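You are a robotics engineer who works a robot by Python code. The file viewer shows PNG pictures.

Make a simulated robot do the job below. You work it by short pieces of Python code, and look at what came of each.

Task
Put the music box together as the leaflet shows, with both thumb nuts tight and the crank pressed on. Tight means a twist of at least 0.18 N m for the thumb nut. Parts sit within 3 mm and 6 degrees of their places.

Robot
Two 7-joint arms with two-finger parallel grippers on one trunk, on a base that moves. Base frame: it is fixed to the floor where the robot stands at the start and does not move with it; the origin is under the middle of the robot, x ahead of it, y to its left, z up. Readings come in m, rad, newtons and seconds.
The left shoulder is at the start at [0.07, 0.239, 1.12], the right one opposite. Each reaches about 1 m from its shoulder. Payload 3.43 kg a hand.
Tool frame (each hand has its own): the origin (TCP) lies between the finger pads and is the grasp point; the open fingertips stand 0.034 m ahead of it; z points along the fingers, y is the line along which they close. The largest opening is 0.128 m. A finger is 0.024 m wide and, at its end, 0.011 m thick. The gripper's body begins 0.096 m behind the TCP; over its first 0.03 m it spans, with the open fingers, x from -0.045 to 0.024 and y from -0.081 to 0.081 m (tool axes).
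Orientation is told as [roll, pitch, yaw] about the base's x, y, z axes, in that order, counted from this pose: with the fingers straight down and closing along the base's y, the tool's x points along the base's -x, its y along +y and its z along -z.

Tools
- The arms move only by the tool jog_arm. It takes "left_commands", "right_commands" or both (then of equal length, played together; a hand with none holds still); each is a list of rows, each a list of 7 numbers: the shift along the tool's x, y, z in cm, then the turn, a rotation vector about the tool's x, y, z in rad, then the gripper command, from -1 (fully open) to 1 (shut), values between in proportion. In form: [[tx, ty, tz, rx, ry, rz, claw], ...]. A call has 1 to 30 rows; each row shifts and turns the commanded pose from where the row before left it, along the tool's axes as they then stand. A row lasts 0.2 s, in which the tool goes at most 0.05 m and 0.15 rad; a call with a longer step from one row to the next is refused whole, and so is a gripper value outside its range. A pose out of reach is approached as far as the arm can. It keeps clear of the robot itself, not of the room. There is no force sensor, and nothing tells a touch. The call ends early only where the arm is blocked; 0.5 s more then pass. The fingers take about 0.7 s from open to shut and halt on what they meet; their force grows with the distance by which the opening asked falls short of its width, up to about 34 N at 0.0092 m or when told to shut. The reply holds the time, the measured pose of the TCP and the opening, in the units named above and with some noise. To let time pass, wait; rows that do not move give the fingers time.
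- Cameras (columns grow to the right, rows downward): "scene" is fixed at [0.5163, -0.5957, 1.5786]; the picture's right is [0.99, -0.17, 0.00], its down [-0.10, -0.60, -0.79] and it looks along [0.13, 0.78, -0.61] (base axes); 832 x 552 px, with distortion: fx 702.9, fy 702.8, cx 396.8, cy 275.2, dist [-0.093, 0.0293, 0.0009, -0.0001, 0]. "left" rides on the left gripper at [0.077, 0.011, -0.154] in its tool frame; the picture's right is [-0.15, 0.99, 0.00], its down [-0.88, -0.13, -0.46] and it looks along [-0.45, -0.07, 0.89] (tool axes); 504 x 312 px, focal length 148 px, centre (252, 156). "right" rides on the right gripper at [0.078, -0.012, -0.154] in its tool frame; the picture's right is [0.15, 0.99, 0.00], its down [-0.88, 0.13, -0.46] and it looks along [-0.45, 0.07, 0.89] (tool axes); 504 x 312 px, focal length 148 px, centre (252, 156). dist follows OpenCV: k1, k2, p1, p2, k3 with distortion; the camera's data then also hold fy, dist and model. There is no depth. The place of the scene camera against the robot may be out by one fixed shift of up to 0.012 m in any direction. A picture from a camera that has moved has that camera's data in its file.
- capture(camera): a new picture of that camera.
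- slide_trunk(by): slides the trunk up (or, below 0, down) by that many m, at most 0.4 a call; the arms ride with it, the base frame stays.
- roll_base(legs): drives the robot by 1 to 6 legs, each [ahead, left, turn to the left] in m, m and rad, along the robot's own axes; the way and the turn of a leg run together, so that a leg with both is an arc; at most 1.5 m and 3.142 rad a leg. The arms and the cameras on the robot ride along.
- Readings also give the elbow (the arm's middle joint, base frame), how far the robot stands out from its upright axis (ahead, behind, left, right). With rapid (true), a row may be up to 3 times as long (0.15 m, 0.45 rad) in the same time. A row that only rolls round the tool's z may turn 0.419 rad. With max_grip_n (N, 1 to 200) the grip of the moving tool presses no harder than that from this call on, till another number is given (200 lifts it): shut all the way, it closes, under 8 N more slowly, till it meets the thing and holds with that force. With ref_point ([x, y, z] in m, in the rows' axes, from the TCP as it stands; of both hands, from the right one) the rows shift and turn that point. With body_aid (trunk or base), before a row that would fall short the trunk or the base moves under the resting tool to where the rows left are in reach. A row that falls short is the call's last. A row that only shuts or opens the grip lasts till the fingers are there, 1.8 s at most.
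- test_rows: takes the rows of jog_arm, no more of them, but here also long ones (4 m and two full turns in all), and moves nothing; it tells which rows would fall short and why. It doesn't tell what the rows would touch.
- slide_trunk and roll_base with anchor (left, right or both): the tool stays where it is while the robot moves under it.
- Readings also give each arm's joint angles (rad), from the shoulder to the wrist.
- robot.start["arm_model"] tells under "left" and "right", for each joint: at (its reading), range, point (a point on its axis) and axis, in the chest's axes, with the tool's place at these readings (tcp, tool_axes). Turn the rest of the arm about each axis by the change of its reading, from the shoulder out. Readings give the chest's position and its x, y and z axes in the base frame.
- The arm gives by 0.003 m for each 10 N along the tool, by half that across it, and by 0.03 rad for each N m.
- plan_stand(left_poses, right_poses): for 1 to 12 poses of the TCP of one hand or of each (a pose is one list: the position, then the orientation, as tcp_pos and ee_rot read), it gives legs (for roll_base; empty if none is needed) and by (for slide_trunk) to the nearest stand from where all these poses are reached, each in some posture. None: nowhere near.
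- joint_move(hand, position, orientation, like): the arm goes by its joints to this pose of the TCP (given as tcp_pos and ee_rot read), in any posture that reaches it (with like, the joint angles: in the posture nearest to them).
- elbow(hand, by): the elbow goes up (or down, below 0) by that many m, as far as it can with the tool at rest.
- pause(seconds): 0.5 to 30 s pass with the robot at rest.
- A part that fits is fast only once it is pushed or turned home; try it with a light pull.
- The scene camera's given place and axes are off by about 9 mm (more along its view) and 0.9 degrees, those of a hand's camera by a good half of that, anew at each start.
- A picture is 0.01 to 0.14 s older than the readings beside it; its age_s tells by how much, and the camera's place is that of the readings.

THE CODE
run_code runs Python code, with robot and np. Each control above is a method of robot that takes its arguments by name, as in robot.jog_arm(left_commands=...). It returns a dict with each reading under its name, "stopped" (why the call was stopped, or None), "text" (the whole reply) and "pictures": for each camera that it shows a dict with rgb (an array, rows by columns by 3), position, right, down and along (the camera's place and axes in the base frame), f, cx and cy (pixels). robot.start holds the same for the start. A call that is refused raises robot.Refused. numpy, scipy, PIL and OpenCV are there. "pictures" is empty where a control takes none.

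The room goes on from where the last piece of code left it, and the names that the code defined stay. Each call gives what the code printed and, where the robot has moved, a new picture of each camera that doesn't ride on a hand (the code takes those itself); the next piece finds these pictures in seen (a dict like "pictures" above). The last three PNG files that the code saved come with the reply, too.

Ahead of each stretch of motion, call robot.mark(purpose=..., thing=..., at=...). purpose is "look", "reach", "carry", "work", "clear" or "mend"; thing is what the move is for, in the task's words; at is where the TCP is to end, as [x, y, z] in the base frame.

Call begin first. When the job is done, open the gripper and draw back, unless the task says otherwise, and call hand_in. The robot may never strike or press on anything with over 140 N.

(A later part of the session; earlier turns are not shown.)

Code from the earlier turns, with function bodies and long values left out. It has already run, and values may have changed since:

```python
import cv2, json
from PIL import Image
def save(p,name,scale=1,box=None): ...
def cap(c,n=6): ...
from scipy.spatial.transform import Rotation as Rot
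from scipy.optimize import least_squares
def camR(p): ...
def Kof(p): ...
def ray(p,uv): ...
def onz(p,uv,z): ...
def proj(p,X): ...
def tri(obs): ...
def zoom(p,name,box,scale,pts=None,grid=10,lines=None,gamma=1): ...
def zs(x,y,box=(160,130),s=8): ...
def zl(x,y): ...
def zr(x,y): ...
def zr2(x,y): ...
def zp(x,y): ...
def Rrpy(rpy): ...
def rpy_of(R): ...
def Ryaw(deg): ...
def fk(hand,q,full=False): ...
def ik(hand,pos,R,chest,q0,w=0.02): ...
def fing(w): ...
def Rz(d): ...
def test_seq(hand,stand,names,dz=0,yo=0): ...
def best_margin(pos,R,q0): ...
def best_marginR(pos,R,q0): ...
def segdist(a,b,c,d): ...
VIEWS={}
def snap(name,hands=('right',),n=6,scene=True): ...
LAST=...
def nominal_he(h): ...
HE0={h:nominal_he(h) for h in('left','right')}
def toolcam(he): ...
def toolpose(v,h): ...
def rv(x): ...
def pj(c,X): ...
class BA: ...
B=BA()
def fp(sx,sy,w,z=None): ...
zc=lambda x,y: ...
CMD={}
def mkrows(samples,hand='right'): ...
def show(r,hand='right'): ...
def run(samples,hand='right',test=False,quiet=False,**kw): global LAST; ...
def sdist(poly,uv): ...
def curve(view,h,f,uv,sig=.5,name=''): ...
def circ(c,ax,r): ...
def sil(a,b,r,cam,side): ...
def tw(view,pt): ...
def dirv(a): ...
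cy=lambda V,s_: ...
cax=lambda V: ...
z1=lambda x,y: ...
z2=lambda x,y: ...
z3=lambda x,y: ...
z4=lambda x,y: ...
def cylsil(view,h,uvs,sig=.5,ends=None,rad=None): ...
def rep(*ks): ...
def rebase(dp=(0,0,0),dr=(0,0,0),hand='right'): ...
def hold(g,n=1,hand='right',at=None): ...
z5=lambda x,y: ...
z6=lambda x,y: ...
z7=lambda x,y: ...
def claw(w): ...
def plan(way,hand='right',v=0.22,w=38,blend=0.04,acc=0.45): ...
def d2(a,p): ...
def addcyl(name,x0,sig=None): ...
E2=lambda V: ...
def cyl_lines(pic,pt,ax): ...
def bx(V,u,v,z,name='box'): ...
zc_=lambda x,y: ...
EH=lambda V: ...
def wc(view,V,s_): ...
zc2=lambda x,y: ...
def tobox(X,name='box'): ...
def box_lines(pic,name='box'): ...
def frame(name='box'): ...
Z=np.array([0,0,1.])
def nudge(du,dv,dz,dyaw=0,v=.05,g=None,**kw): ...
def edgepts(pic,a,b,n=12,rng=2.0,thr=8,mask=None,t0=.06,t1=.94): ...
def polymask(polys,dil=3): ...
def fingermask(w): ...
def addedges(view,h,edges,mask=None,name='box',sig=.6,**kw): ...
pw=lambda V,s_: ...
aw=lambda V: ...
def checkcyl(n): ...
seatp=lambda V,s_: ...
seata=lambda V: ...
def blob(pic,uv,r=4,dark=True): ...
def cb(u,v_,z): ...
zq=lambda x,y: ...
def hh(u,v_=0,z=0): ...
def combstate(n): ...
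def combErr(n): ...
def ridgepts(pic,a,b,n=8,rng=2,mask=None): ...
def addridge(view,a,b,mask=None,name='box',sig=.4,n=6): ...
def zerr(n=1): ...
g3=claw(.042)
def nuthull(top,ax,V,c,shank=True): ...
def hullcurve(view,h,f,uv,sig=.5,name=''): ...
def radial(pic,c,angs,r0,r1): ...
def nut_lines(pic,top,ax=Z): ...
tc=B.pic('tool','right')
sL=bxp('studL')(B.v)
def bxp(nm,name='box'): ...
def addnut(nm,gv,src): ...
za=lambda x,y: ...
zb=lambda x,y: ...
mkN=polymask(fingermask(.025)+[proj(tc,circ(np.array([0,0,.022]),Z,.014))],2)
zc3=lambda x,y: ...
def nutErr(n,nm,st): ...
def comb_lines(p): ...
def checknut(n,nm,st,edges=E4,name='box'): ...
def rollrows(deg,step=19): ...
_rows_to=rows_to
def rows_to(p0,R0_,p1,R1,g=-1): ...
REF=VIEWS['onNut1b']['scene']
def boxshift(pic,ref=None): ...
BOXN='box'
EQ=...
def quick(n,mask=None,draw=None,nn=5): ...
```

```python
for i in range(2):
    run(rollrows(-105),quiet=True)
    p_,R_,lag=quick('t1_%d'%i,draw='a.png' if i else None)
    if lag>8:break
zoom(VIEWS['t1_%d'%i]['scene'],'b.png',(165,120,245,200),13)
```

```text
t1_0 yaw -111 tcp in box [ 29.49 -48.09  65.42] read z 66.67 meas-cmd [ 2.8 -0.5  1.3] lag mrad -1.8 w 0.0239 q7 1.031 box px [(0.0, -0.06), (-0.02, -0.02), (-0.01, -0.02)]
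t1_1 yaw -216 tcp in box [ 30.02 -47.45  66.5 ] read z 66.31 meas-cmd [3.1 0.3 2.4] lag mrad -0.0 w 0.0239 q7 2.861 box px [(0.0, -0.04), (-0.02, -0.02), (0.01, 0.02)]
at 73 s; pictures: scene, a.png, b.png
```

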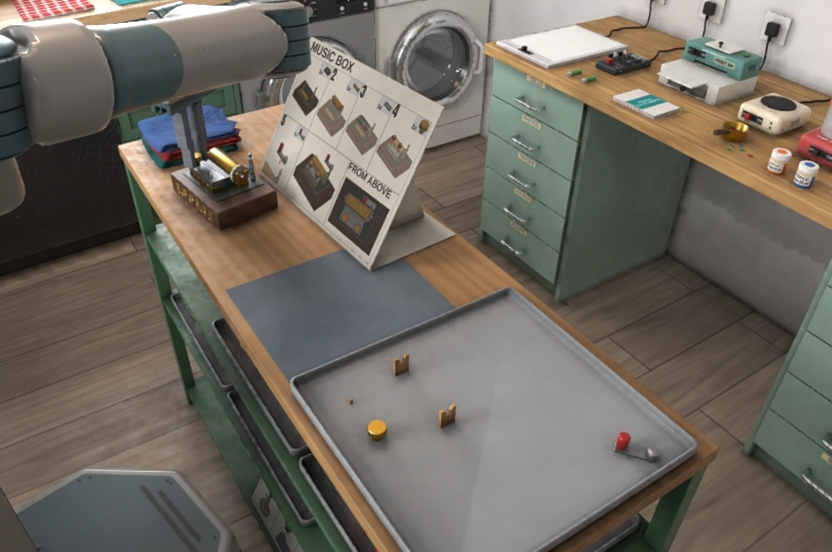

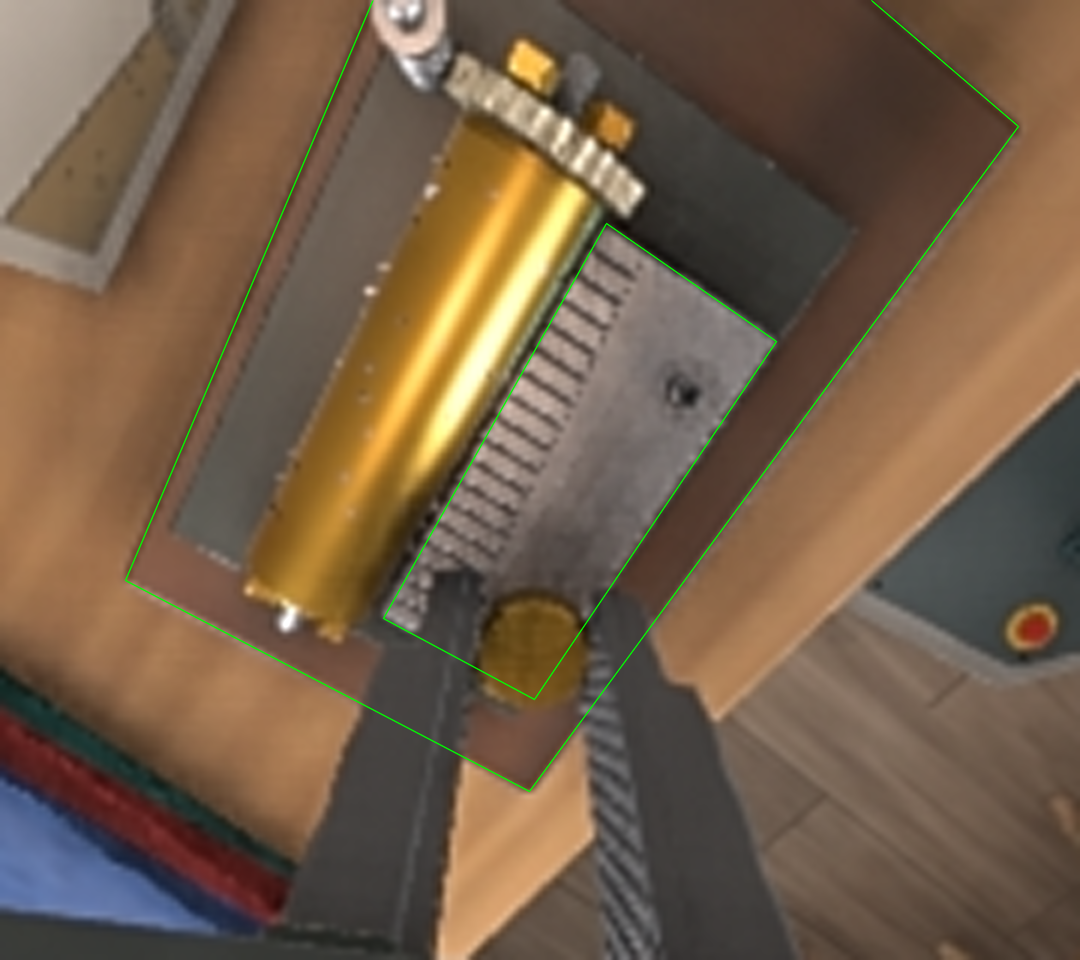

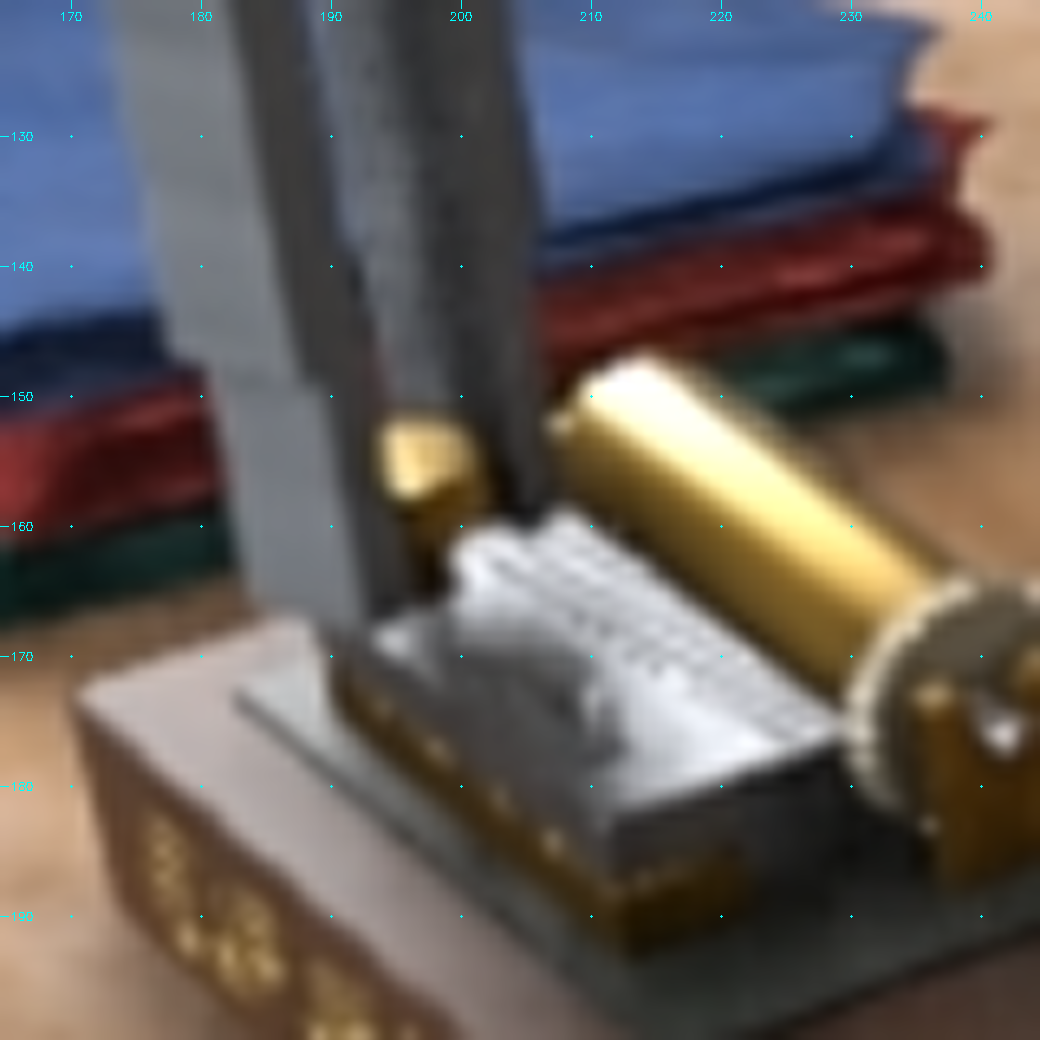

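```python
nudge(0,0,5.0,v=.02)
quick('pull1',nn=8)
zoom(VIEWS['pull1']['scene'],'b.png',(165,120,245,200),13)
```

```text
t 74.0 stop None tcp [0.3261 0.6538 0.9602] err mm [ 2.1 -0.3 -2.3] rot err mrad [-3.   1.  -4.3] yaw -216.0 w 0.0239 q [1.417, -0.148, -1.74, 1.442, -1.705, 1.407, 2.866]
pull1 yaw -216 tcp in box [ 30.18 -47.26  66.91] read z 66.29 meas-cmd [ 3.2  0.5 -2.2] lag mrad -3.6 w 0.0239 q7 2.866 box px [(-0.03, -0.08), (-0.02, -0.02), (0.0, 0.02)]
at 74 s; pictures: scene, b.png
```

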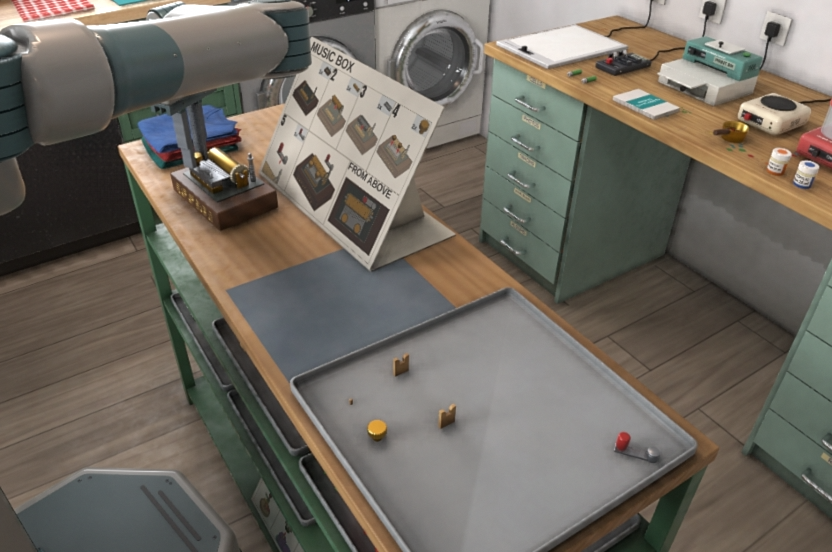

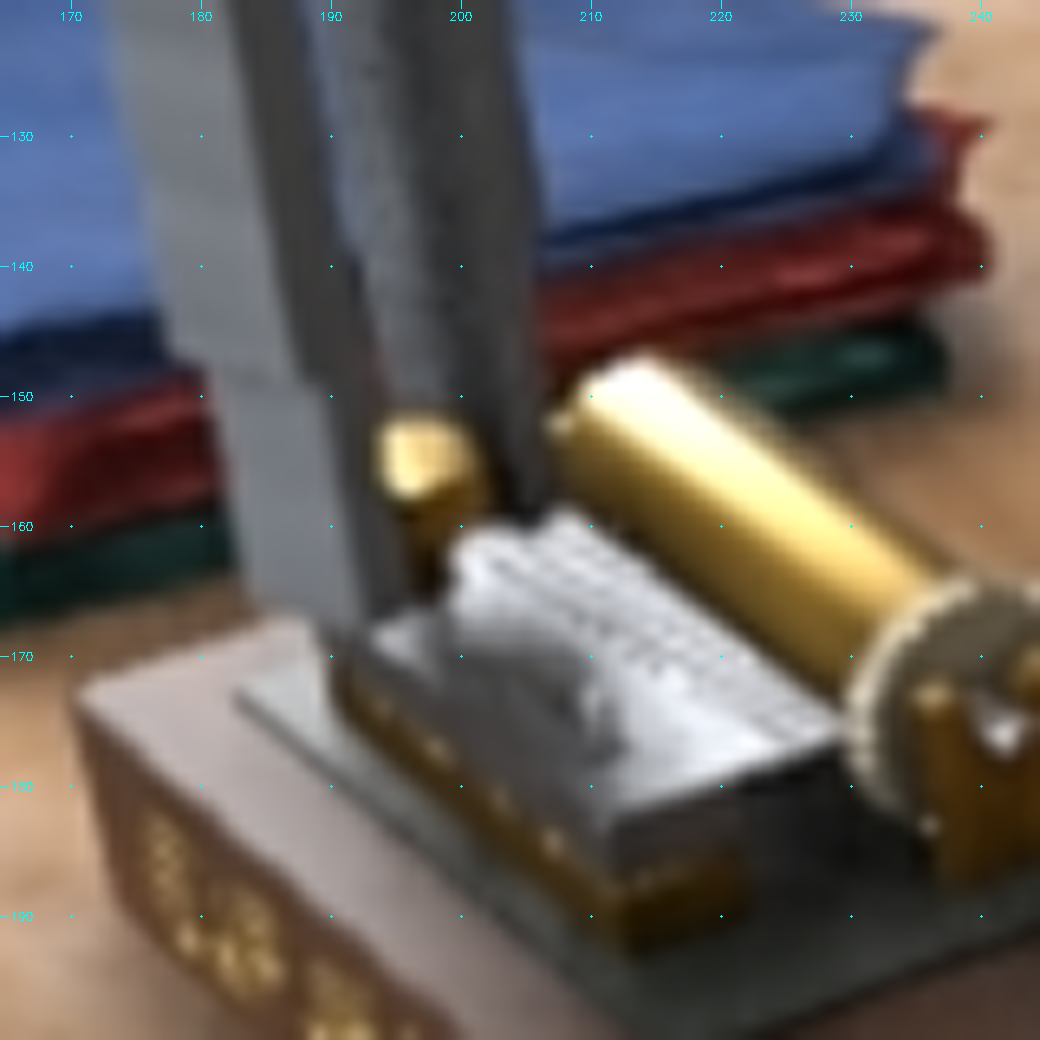

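```python
gO=claw(.034)
def rewind(to=114,dz=0):
    c=CMD['right'];p=c['p']+[0,0,dz/1000]
    sm=[np.r_[p,c['yaw'],c['g']]] if dz else []
    sm+=[np.r_[p,c['yaw'],gO]]
    old=dict(c);c['p']=p;c['g']=gO;sm+=rollrows(to-c['yaw'],23);c.update(old)
    return sm
run(rewind(114,-1.5))
print(LAST['right_elbow'],LAST['trunk travel left (down, up)'])
mkO=polymask(fingermask(.035)+[proj(tc,circ(np.array([0,0,.022]),Z,.014))],2)
quick('open1',mkO,nn=8)
def side(names,box,sc,fn,cam='scene',gamma=1):
    ims=[]
    for n in names:
        zoom(VIEWS[n][cam],'_t.png',box,sc,grid=5,gamma=gamma);ims.append(np.array(Image.open('_t.png')))
    import os;os.remove('_t.png');Image.fromarray(np.concatenate(ims,1)).save(fn)
side(['onNut1b','open1'],(180,142,215,177),18,'a.png')
side(['onNut1b','open1'],(235,130,272,165),18,'b.png','right')
```

```text
t 78.3 stop None tcp [0.3261 0.6524 0.9613] err mm [ 2.1 -1.7  0.3] rot err mrad [-0.5 -1.3  1.3] yaw 114.0 w 0.0338 q [1.499, -0.166, -1.843, 1.442, -1.613, 1.302, -2.889]
[0.5003, 0.3732, 1.2889] [-0.807, 0.133]
open1 yaw 114 tcp in box [ 30.12 -47.58  66.62] read z 66.88 meas-cmd [ 2.9  0.3 -1. ] lag mrad 1.8 w 0.0338 q7 -2.889 box px [(0.0, -0.04), (0.0, -0.03), (-0.01, 0.01)]
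at 78 s; pictures: scene, a.png, b.png
```

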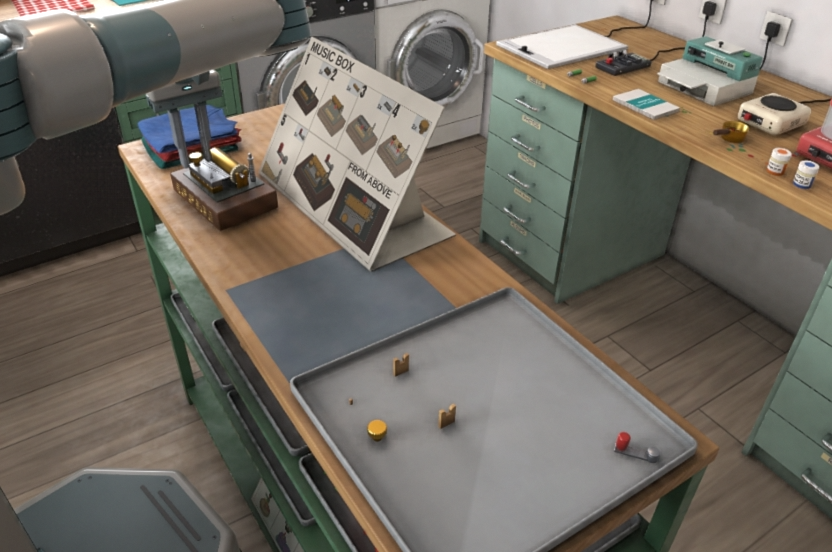

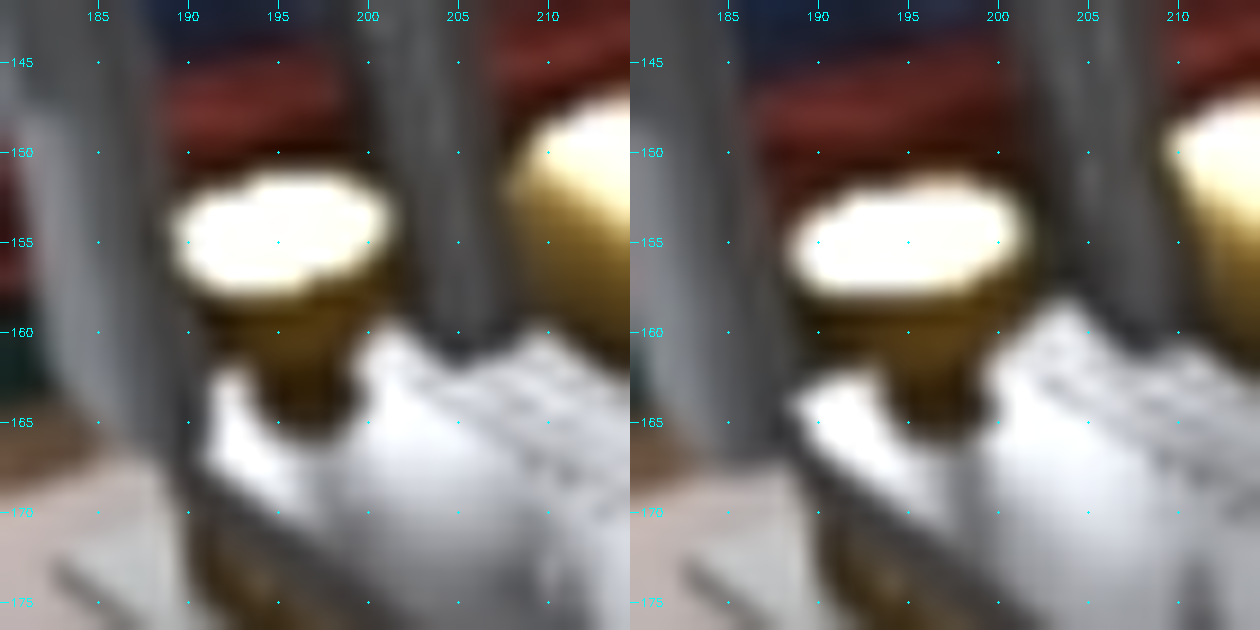

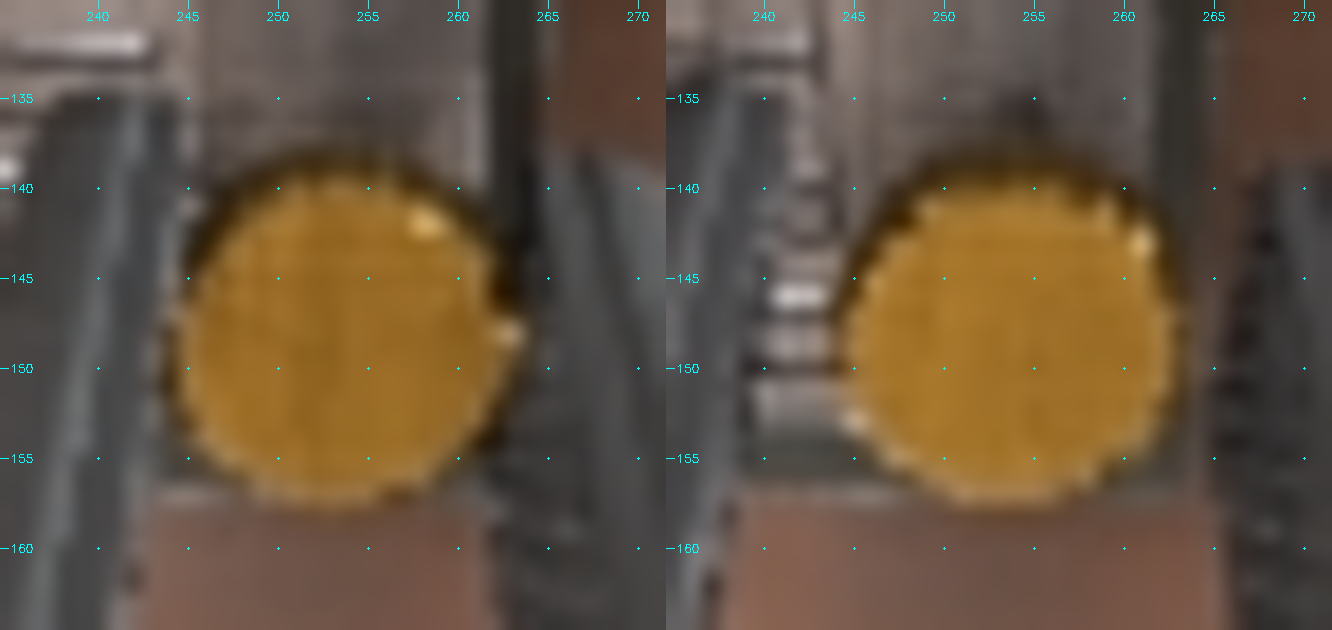

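```python
def topblob(n,c=(195.3,155)):
    im=VIEWS[n]['scene']['rgb'][...,2].astype(float);u,v_=int(c[0]),int(c[1]);a=np.clip(im[v_-6:v_+5,u-8:u+9]-90,0,140);yy,xx=np.mgrid[v_-6:v_+5,u-8:u+9];return np.array([(a*xx).sum(),(a*yy).sum()])/a.sum()
print([topblob(n) for n in('onNut1b','open1')])
def regrip(press=3.0,force=22):
    c=CMD['right'];run([np.r_[c['p'],c['yaw'],1.0],np.r_[c['p'],c['yaw'],1.0],np.r_[c['p']-[0,0,press/1000],c['yaw'],1.0]],quiet=True,max_grip_n=force)
def lagnow():
    p=robot.capture(camera='right')['pictures']['right'];t,R=HE0['right'];c=CMD['right']
    return np.array([Rot.from_matrix(M@c['R'].T).as_rotvec()[2]*1000 for M in(Rrpy(LAST['right_ee_rot']),camR(p).T@R)])
def stroke(tag,steps=(110,110,110),lim=7):
    for i,d in enumerate(steps):
        run(rollrows(-d,21),quiet=True)
        p_,R_,lag=quick('%s_%d'%(tag,i),nn=3);bs=boxshift(VIEWS['%s_%d'%(tag,i)]['scene'])
        if lag>lim or any(b is None or abs(b[0])+abs(b[1])>.6 for b in bs[:2]) or LAST['stopped']:return True
    return False
nudge(0,0,-1.0,v=.02,quiet=True) if False else None
regrip(3.5)
done=stroke('t2');print(done)
```

```text
[array([194.9973, 154.4456]), array([194.9658, 154.8723])]
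t2_0 yaw 4 tcp in box [ 30.17 -47.81  67.11] read z 66.18 meas-cmd [2.7 0.2 3. ] lag mrad 2.8 w 0.0241 q7 -0.977 box px [(0.0, -0.01), (-0.02, -0.0), (0.0, 0.01)]
t2_1 yaw -106 tcp in box [ 29.21 -48.18  64.5 ] read z 66.37 meas-cmd [ 2.9 -0.8  0.4] lag mrad -0.7 w 0.0241 q7 0.941 box px [(-0.01, -0.09), (-0.01, -0.03), (-0.05, -0.01)]
t2_2 yaw -216 tcp in box [ 30.25 -47.78  65.64] read z 65.61 meas-cmd [2.7 0.3 1.5] lag mrad 1.9 w 0.0239 q7 2.855 box px [(-0.02, -0.07), (-0.01, -0.03), (-0.01, 0.01)]
False
at 85 s; pictures: scene
```

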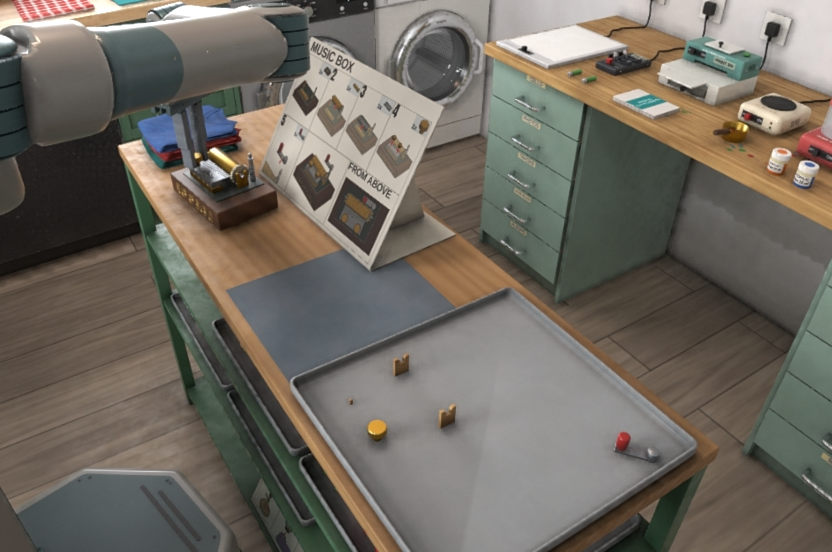

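```python
run(rewind(114,2.3),quiet=True)
quick('open2',mkO,nn=6);print(topblob('open2'))
side(['open1','open2'],(180,142,215,177),18,'a.png')
regrip(3.8)
done=stroke('t3');print(done)
```

```text
open2 yaw 114 tcp in box [ 31.18 -47.94  65.38] read z 65.00 meas-cmd [ 2.1  1.  -1.1] lag mrad 0.1 w 0.034 q7 -2.889 box px [(-0.02, -0.06), (-0.0, -0.0), (-0.02, 0.01)]
[195.007  155.2049]
t3_0 yaw 4 tcp in box [ 30.06 -47.78  65.95] read z 65.05 meas-cmd [2.8 0.2 3.3] lag mrad 3.6 w 0.0237 q7 -0.976 box px [(-0.03, -0.02), (-0.01, -0.02), (0.01, 0.01)]
t3_1 yaw -106 tcp in box [ 29.08 -48.23  63.41] read z 65.43 meas-cmd [ 2.9 -0.9  0.8] lag mrad 0.7 w 0.0237 q7 0.941 box px [(-0.02, -0.09), (0.0, -0.04), (-0.01, -0.0)]
t3_2 yaw -216 tcp in box [ 30.39 -47.53  64.84] read z 64.67 meas-cmd [2.9 0.6 2.2] lag mrad 2.7 w 0.0237 q7 2.848 box px [(-0.01, -0.11), (-0.01, -0.04), (0.01, 0.02)]
False
at 97 s; pictures: scene, a.png
```

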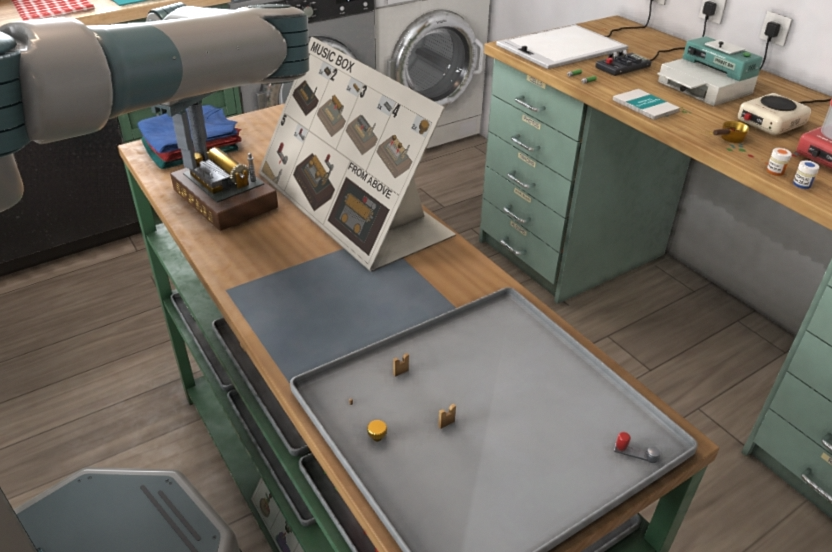

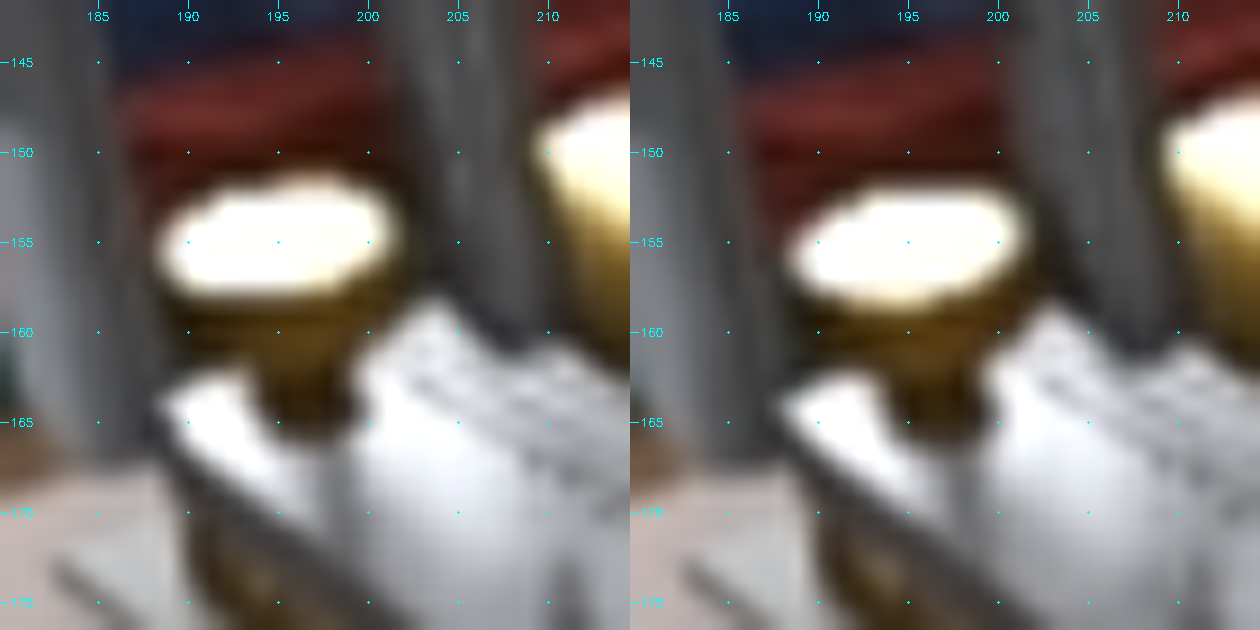

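```python
run(rewind(114,3.0),quiet=True)
quick('open3',mkO,nn=6);print(topblob('open3'))
side(['open2','open3'],(180,142,215,177),18,'a.png')
regrip(3.8)
done=stroke('t4');print(done)
```

```text
open3 yaw 114 tcp in box [ 30.27 -47.96  64.8 ] read z 64.78 meas-cmd [ 2.5  0.2 -0.9] lag mrad 0.6 w 0.0341 q7 -2.896 box px [(-0.02, -0.03), (-0.02, -0.02), (-0.02, 0.01)]
[194.9798 155.5255]
t4_0 yaw 4 tcp in box [ 29.88 -46.81  65.56] read z 65.37 meas-cmd [3.7 0.5 3.7] lag mrad 4.9 w 0.0242 q7 -0.981 box px [(-0.02, -0.02), (-0.03, -0.05), (0.02, 0.03)]
t4_1 yaw -106 tcp in box [ 28.94 -48.63  62.71] read z 64.78 meas-cmd [ 2.6 -1.2  0.9] lag mrad 5.4 w 0.0242 q7 0.93 box px [(-0.0, -0.09), (-0.03, -0.04), (-0.0, -0.03)]
t4_2 yaw -216 tcp in box [ 30.71 -47.54  64.2 ] read z 63.71 meas-cmd [2.7 0.8 2.3] lag mrad 0.3 w 0.0242 q7 2.84 box px [(0.02, -0.08), (-0.05, -0.06), (0.02, 0.0)]
False
at 108 s; pictures: scene, a.png
```

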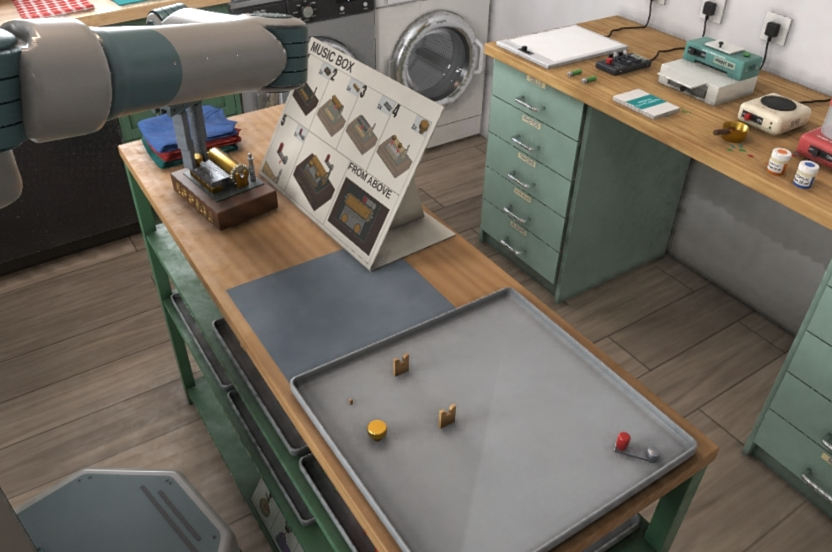

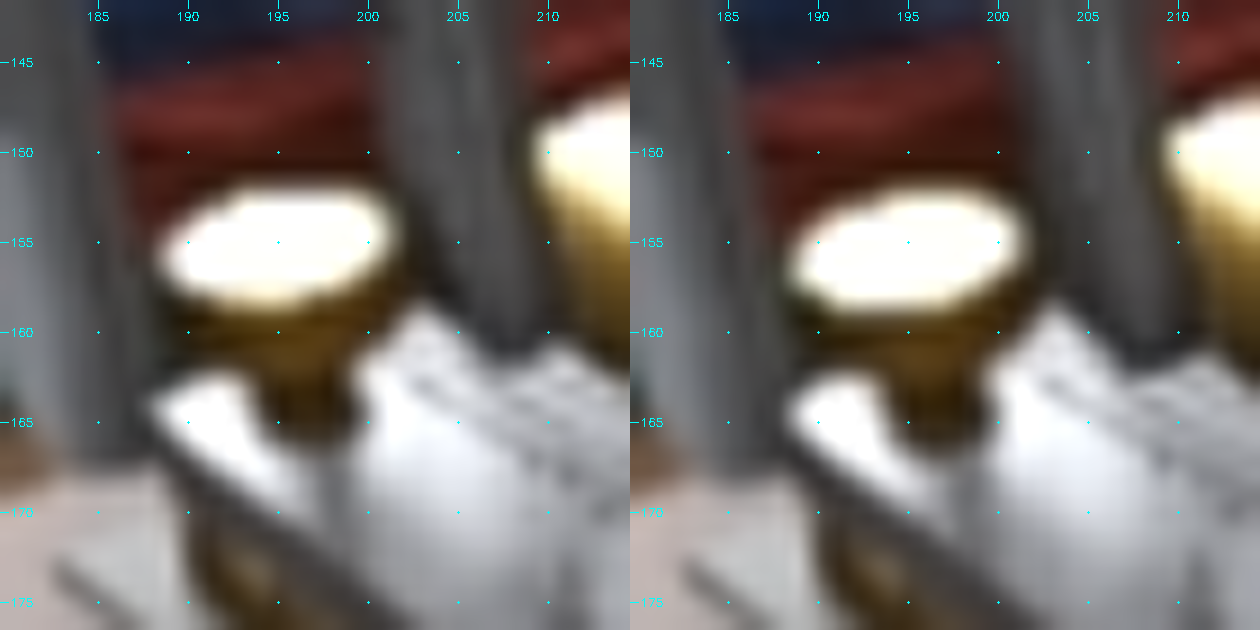

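```python
run(rewind(110,3.0),quiet=True);print(LAST['right_elbow'])
quick('open4',mkO,nn=6);print(topblob('open4'))
side(['open3','open4'],(180,142,215,177),18,'a.png')
regrip(3.8)
done=stroke('t5',(80,80,80,80),7.5);print(done,LAST['right_elbow'])
```

```text
[0.4991, 0.374, 1.2879]
open4 yaw 110 tcp in box [ 30.92 -48.46  63.93] read z 64.42 meas-cmd [ 1.8  0.5 -0.9] lag mrad -1.3 w 0.0341 q7 -2.819 box px [(-0.02, -0.04), (-0.02, -0.03), (0.01, 0.04)]
[195.0345 155.8854]
t5_0 yaw 30 tcp in box [ 29.93 -47.46  64.3 ] read z 63.97 meas-cmd [3.1 0.2 3.2] lag mrad 0.8 w 0.0242 q7 -1.428 box px [(-0.01, -0.04), (-0.02, -0.02), (-0.02, -0.03)]
t5_1 yaw -50 tcp in box [ 29.4  -48.37  62.48] read z 62.34 meas-cmd [ 2.6 -0.7  1.4] lag mrad 3.0 w 0.0242 q7 -0.038 box px [(-0.03, -0.08), (-0.01, -0.02), (-0.02, -0.05)]
t5_2 yaw -130 tcp in box [ 30.23 -46.13  61.49] read z 61.85 meas-cmd [4.1 1.1 0.4] lag mrad 11.3 w 0.0237 q7 1.34 box px [(-0.01, -0.07), (-0.05, -0.02), (-0.04, -0.04)]
True [0.499, 0.3668, 1.2554]
at 118 s; pictures: scene, a.png
```

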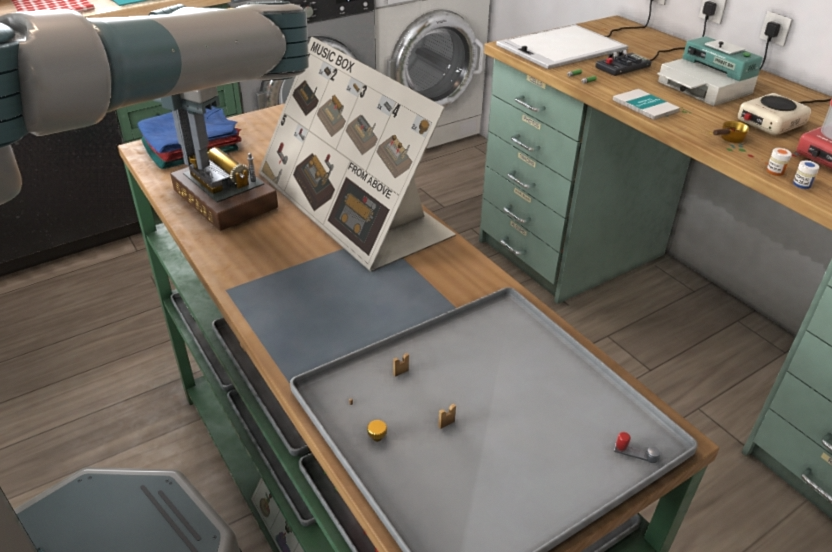

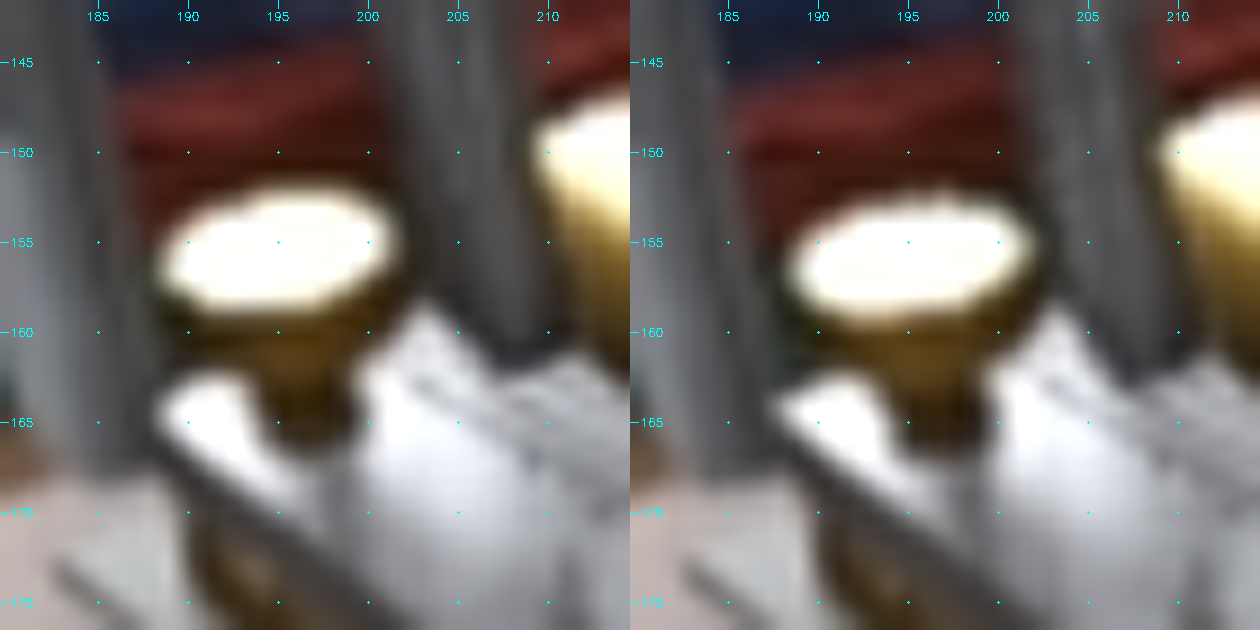

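```python
print([n+': %.1f'%np.mean([Rot.from_matrix(toolpose(VIEWS[n],'right')[1]@Ryaw(y).T).as_rotvec()[2]*1000]) for n,y in[('t5_2',-130)]])
print(lagnow())
def restlag(k=2):
    global LAST
    out=[lagnow()]
    for i in range(k):
        LAST=robot.pause(seconds=.5);out.append(lagnow())
    print('lag',np.round(out,1).tolist(),'mean',np.mean(out).round(1),'q7',LAST['right_joint angles'][6],'w',LAST['right_grip_width']);return np.mean(out)
restlag(2)
side(['t5_0','t5_1','t5_2'],(232,128,275,168),11,'a.png','right')
```

```text
['t5_2: 11.3']
[ 9.925  12.6562]
lag [[9.9, 12.7], [4.9, 6.3], [1.9, 5.3]] mean 6.8 q7 1.347 w 0.0237
at 119 s; pictures: scene, a.png
```

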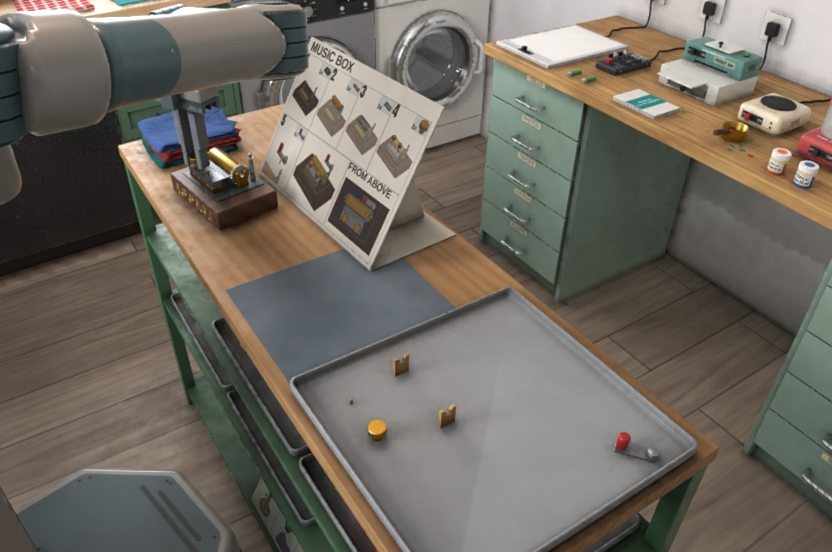

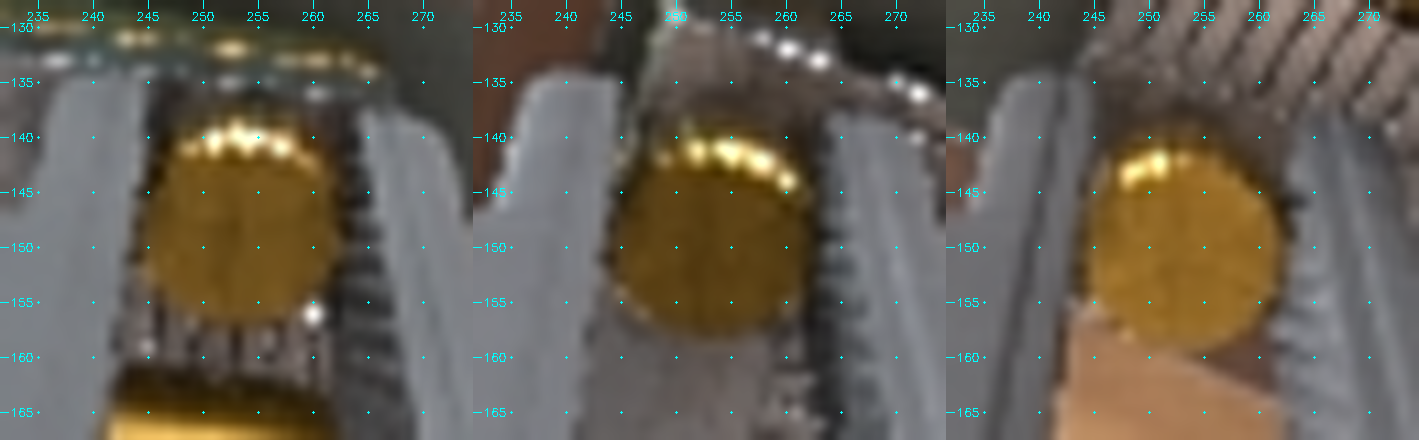

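```python
c=CMD['right']
run([np.r_[c['p']-[0,0,.0015],c['yaw'],1.0]]+[np.r_[c['p']-[0,0,.0015],c['yaw']-d,1.0] for d in(8,16,24)],max_grip_n=27)
print(lagnow());quick('t5_f',nn=3)
```

```text
t 120.3 stop None tcp [0.3265 0.6537 0.9546] err mm [ 2.5 -0.4  1.7] rot err mrad [-0.5 -3.6  8.8] yaw -154.0 w 0.0237 q [1.361, -0.147, -1.719, 1.421, -1.766, 1.428, 1.754]
[8.804  9.8897]
t5_f yaw -154 tcp in box [ 29.97 -46.72  61.48] read z 61.26 meas-cmd [3.8 0.6 1.9] lag mrad 9.3 w 0.0237 q7 1.754 box px [(-0.03, 0.01), (-0.05, -0.03), (0.02, -0.02)]
at 120 s; pictures: scene
```

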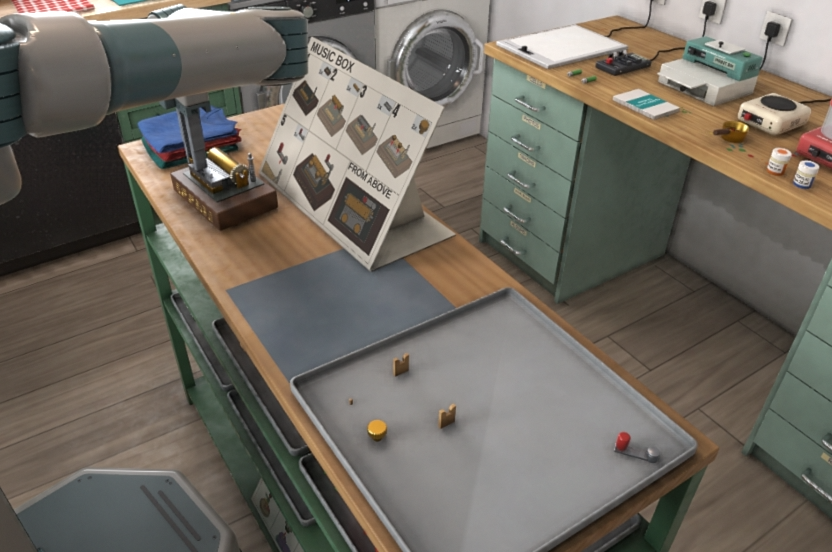

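```python
c=CMD['right'];p0=c['p']+[0,0,.0025];y0=c['yaw']
robot.mark(purpose='clear',thing='thumb nut',at=[float(p0[0]),float(p0[1]),1.0])
run([np.r_[p0,y0,1.0],np.r_[p0,y0,gO]],quiet=True,max_grip_n=200)
n2=B.v['nut2']
sm=plan([([p0[0],p0[1],1.025],y0+8,gO),([0.49,0.32,1.03],-85,g3),([n2[0],n2[1],0.995],-25,g3),([n2[0],n2[1],0.93],-25,g3)],blend=.04)
run(sm,test=True)
robot.mark(purpose='reach',thing='thumb nut',at=[float(n2[0]),float(n2[1]),0.895])
run(sm)
v=snap('preNut2',n=6)
p=B.pic('preNut2','right');zoom(p,'a.png',(215,105,295,175),12,lines=nut_lines(p,B.v['nut2'])[:2])
save(p,'r.png',3)
```

```text
every row is in reach 22
t 126.7 stop None tcp [ 0.5943 -0.0104  0.9317] err mm [ 0.9 -0.1  1.7] rot err mrad [-3.5 -2.8  0.3] yaw -25.0 w 0.0417 q [1.377, 1.607, -1.922, 2.21, -1.916, 1.14, -1.408]
at 127 s; pictures: scene, a.png, r.png
```

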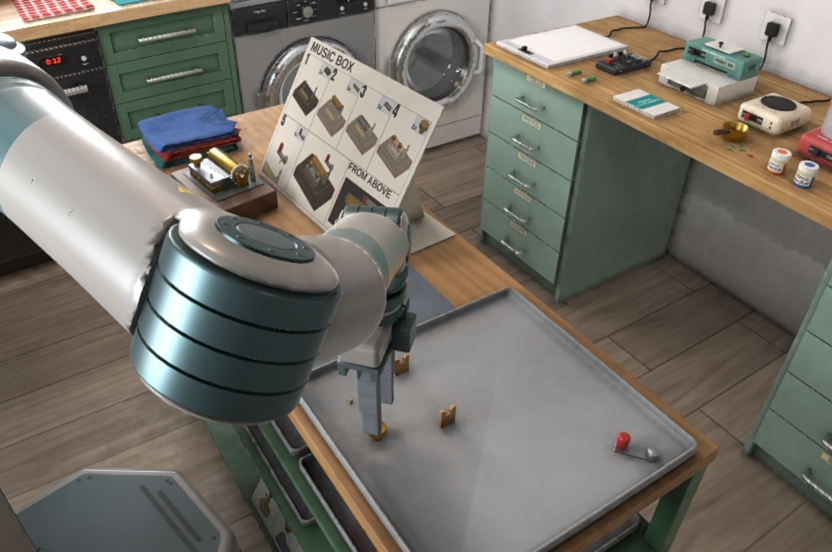

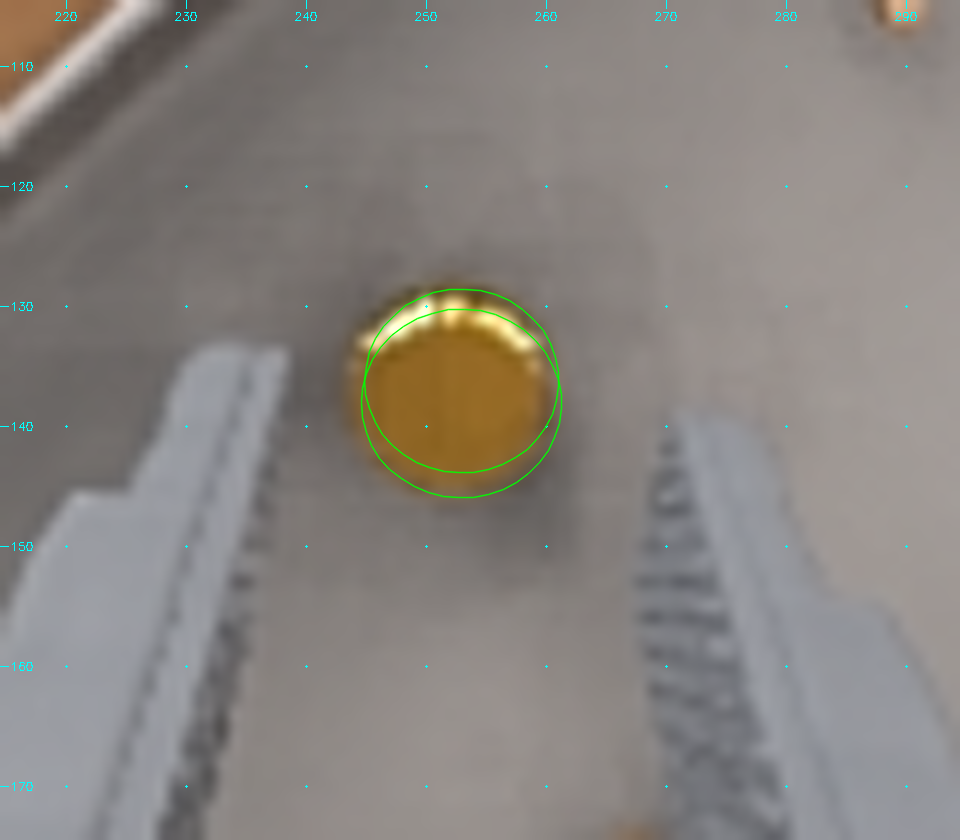

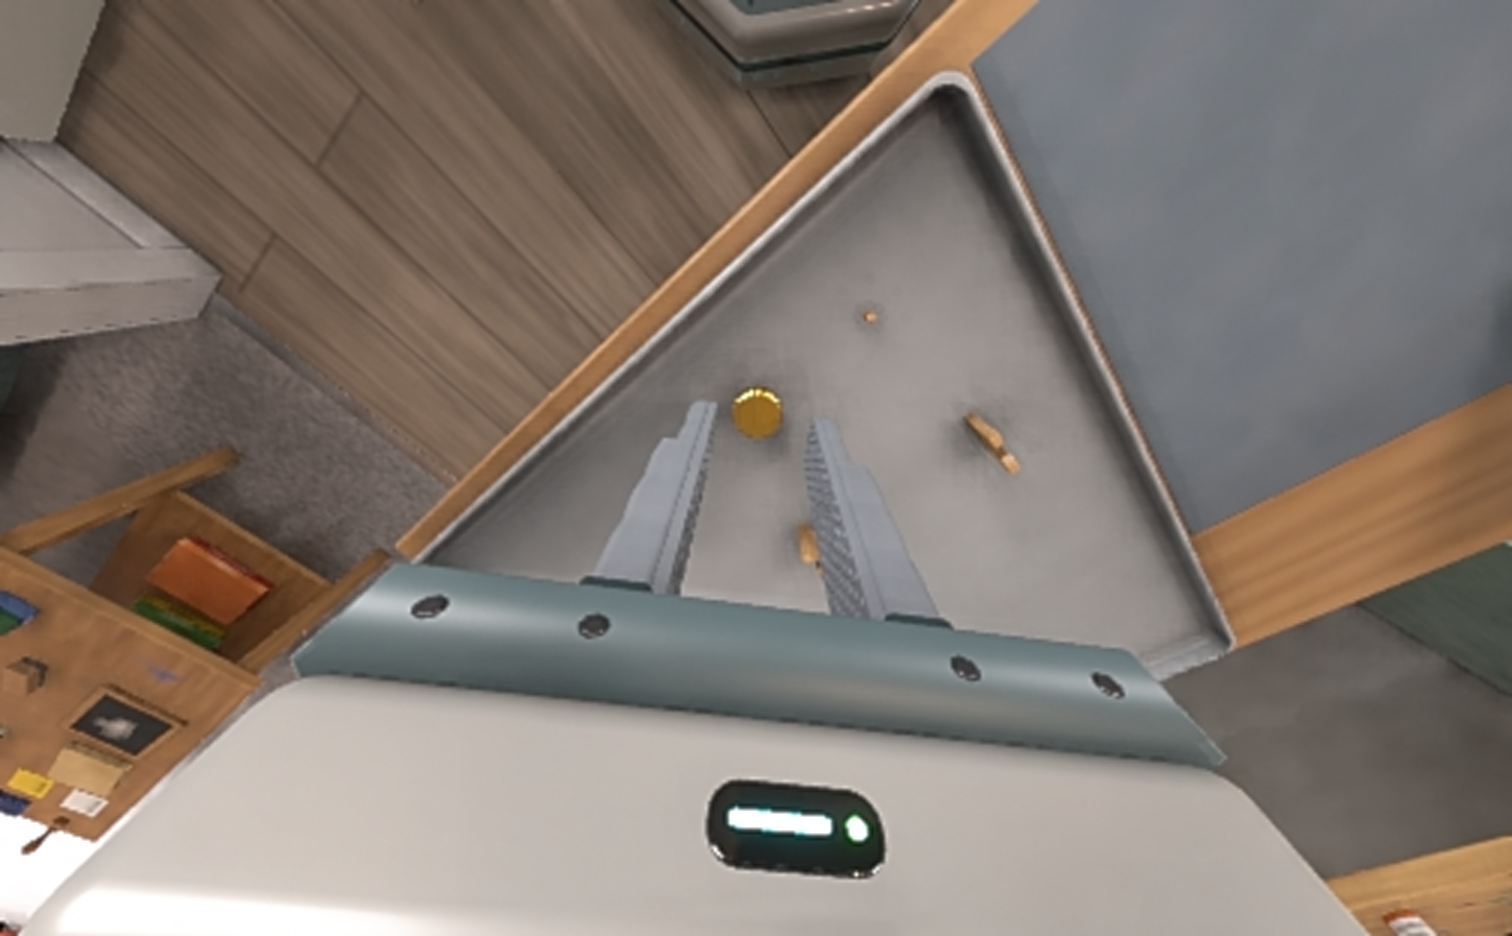

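```python
p=B.pic('preNut2','right');za=lambda x,y:zs(x,y,(215,105),12)
e1=radial(p,np.array([252.2,137.5]),np.arange(-10,200,20),5,12)
hullcurve('preNut2','right',lambda V,c:nuthull(V['nut2'],Z,V,c),e1,.4,'nut2')
hullcurve('preNut2','right',lambda V,c:nuthull(V['nut2'],Z,V,c),[za(452,280),za(400,296),za(505,296)],.5,'nut2')
B.solve(show=4)
tp,tR=B.tool('preNut2');rel=B.v['nut2']-tp;print(rel,tR.T@rel,tp-CMD['right']['p'])
c=CMD['right'];tgt=c['p']+[rel[0],rel[1],-.0352]
sm=plan([(tgt,c['yaw'],g3)],v=.08)
sm+=hold(g3,1,at=sm[-1])+hold(1.0,2,at=sm[-1])
run(sm)
v=snap('gripNut2')
tp,tR=B.tool('gripNut2');print(tR.T@(B.v['nut2']-tp))
tc=B.pic('tool','right');zoom(v['right'],'a.png',(225,120,285,175),16,lines=nut_lines(tc,np.array([0,0,.0195]),-Z)[:1])
```

```text
rms 0.68 n 1469 296 it 2
[-0.0016 -0.0012 -0.0559] [ 0.0012 -0.0017  0.0559] [0.0013 0.0009 0.0009]
t 128.6 stop None tcp [ 0.5932 -0.0109  0.895 ] err mm [1.4 0.6 0.2] rot err mrad [-4.9 -1.   0.3] yaw -25.0 w 0.0231 q [1.265, 1.576, -1.89, 2.178, -1.967, 1.07, -1.379]
[ 0.0001 -0.0003  0.0195]
at 129 s; pictures: scene, a.png
```

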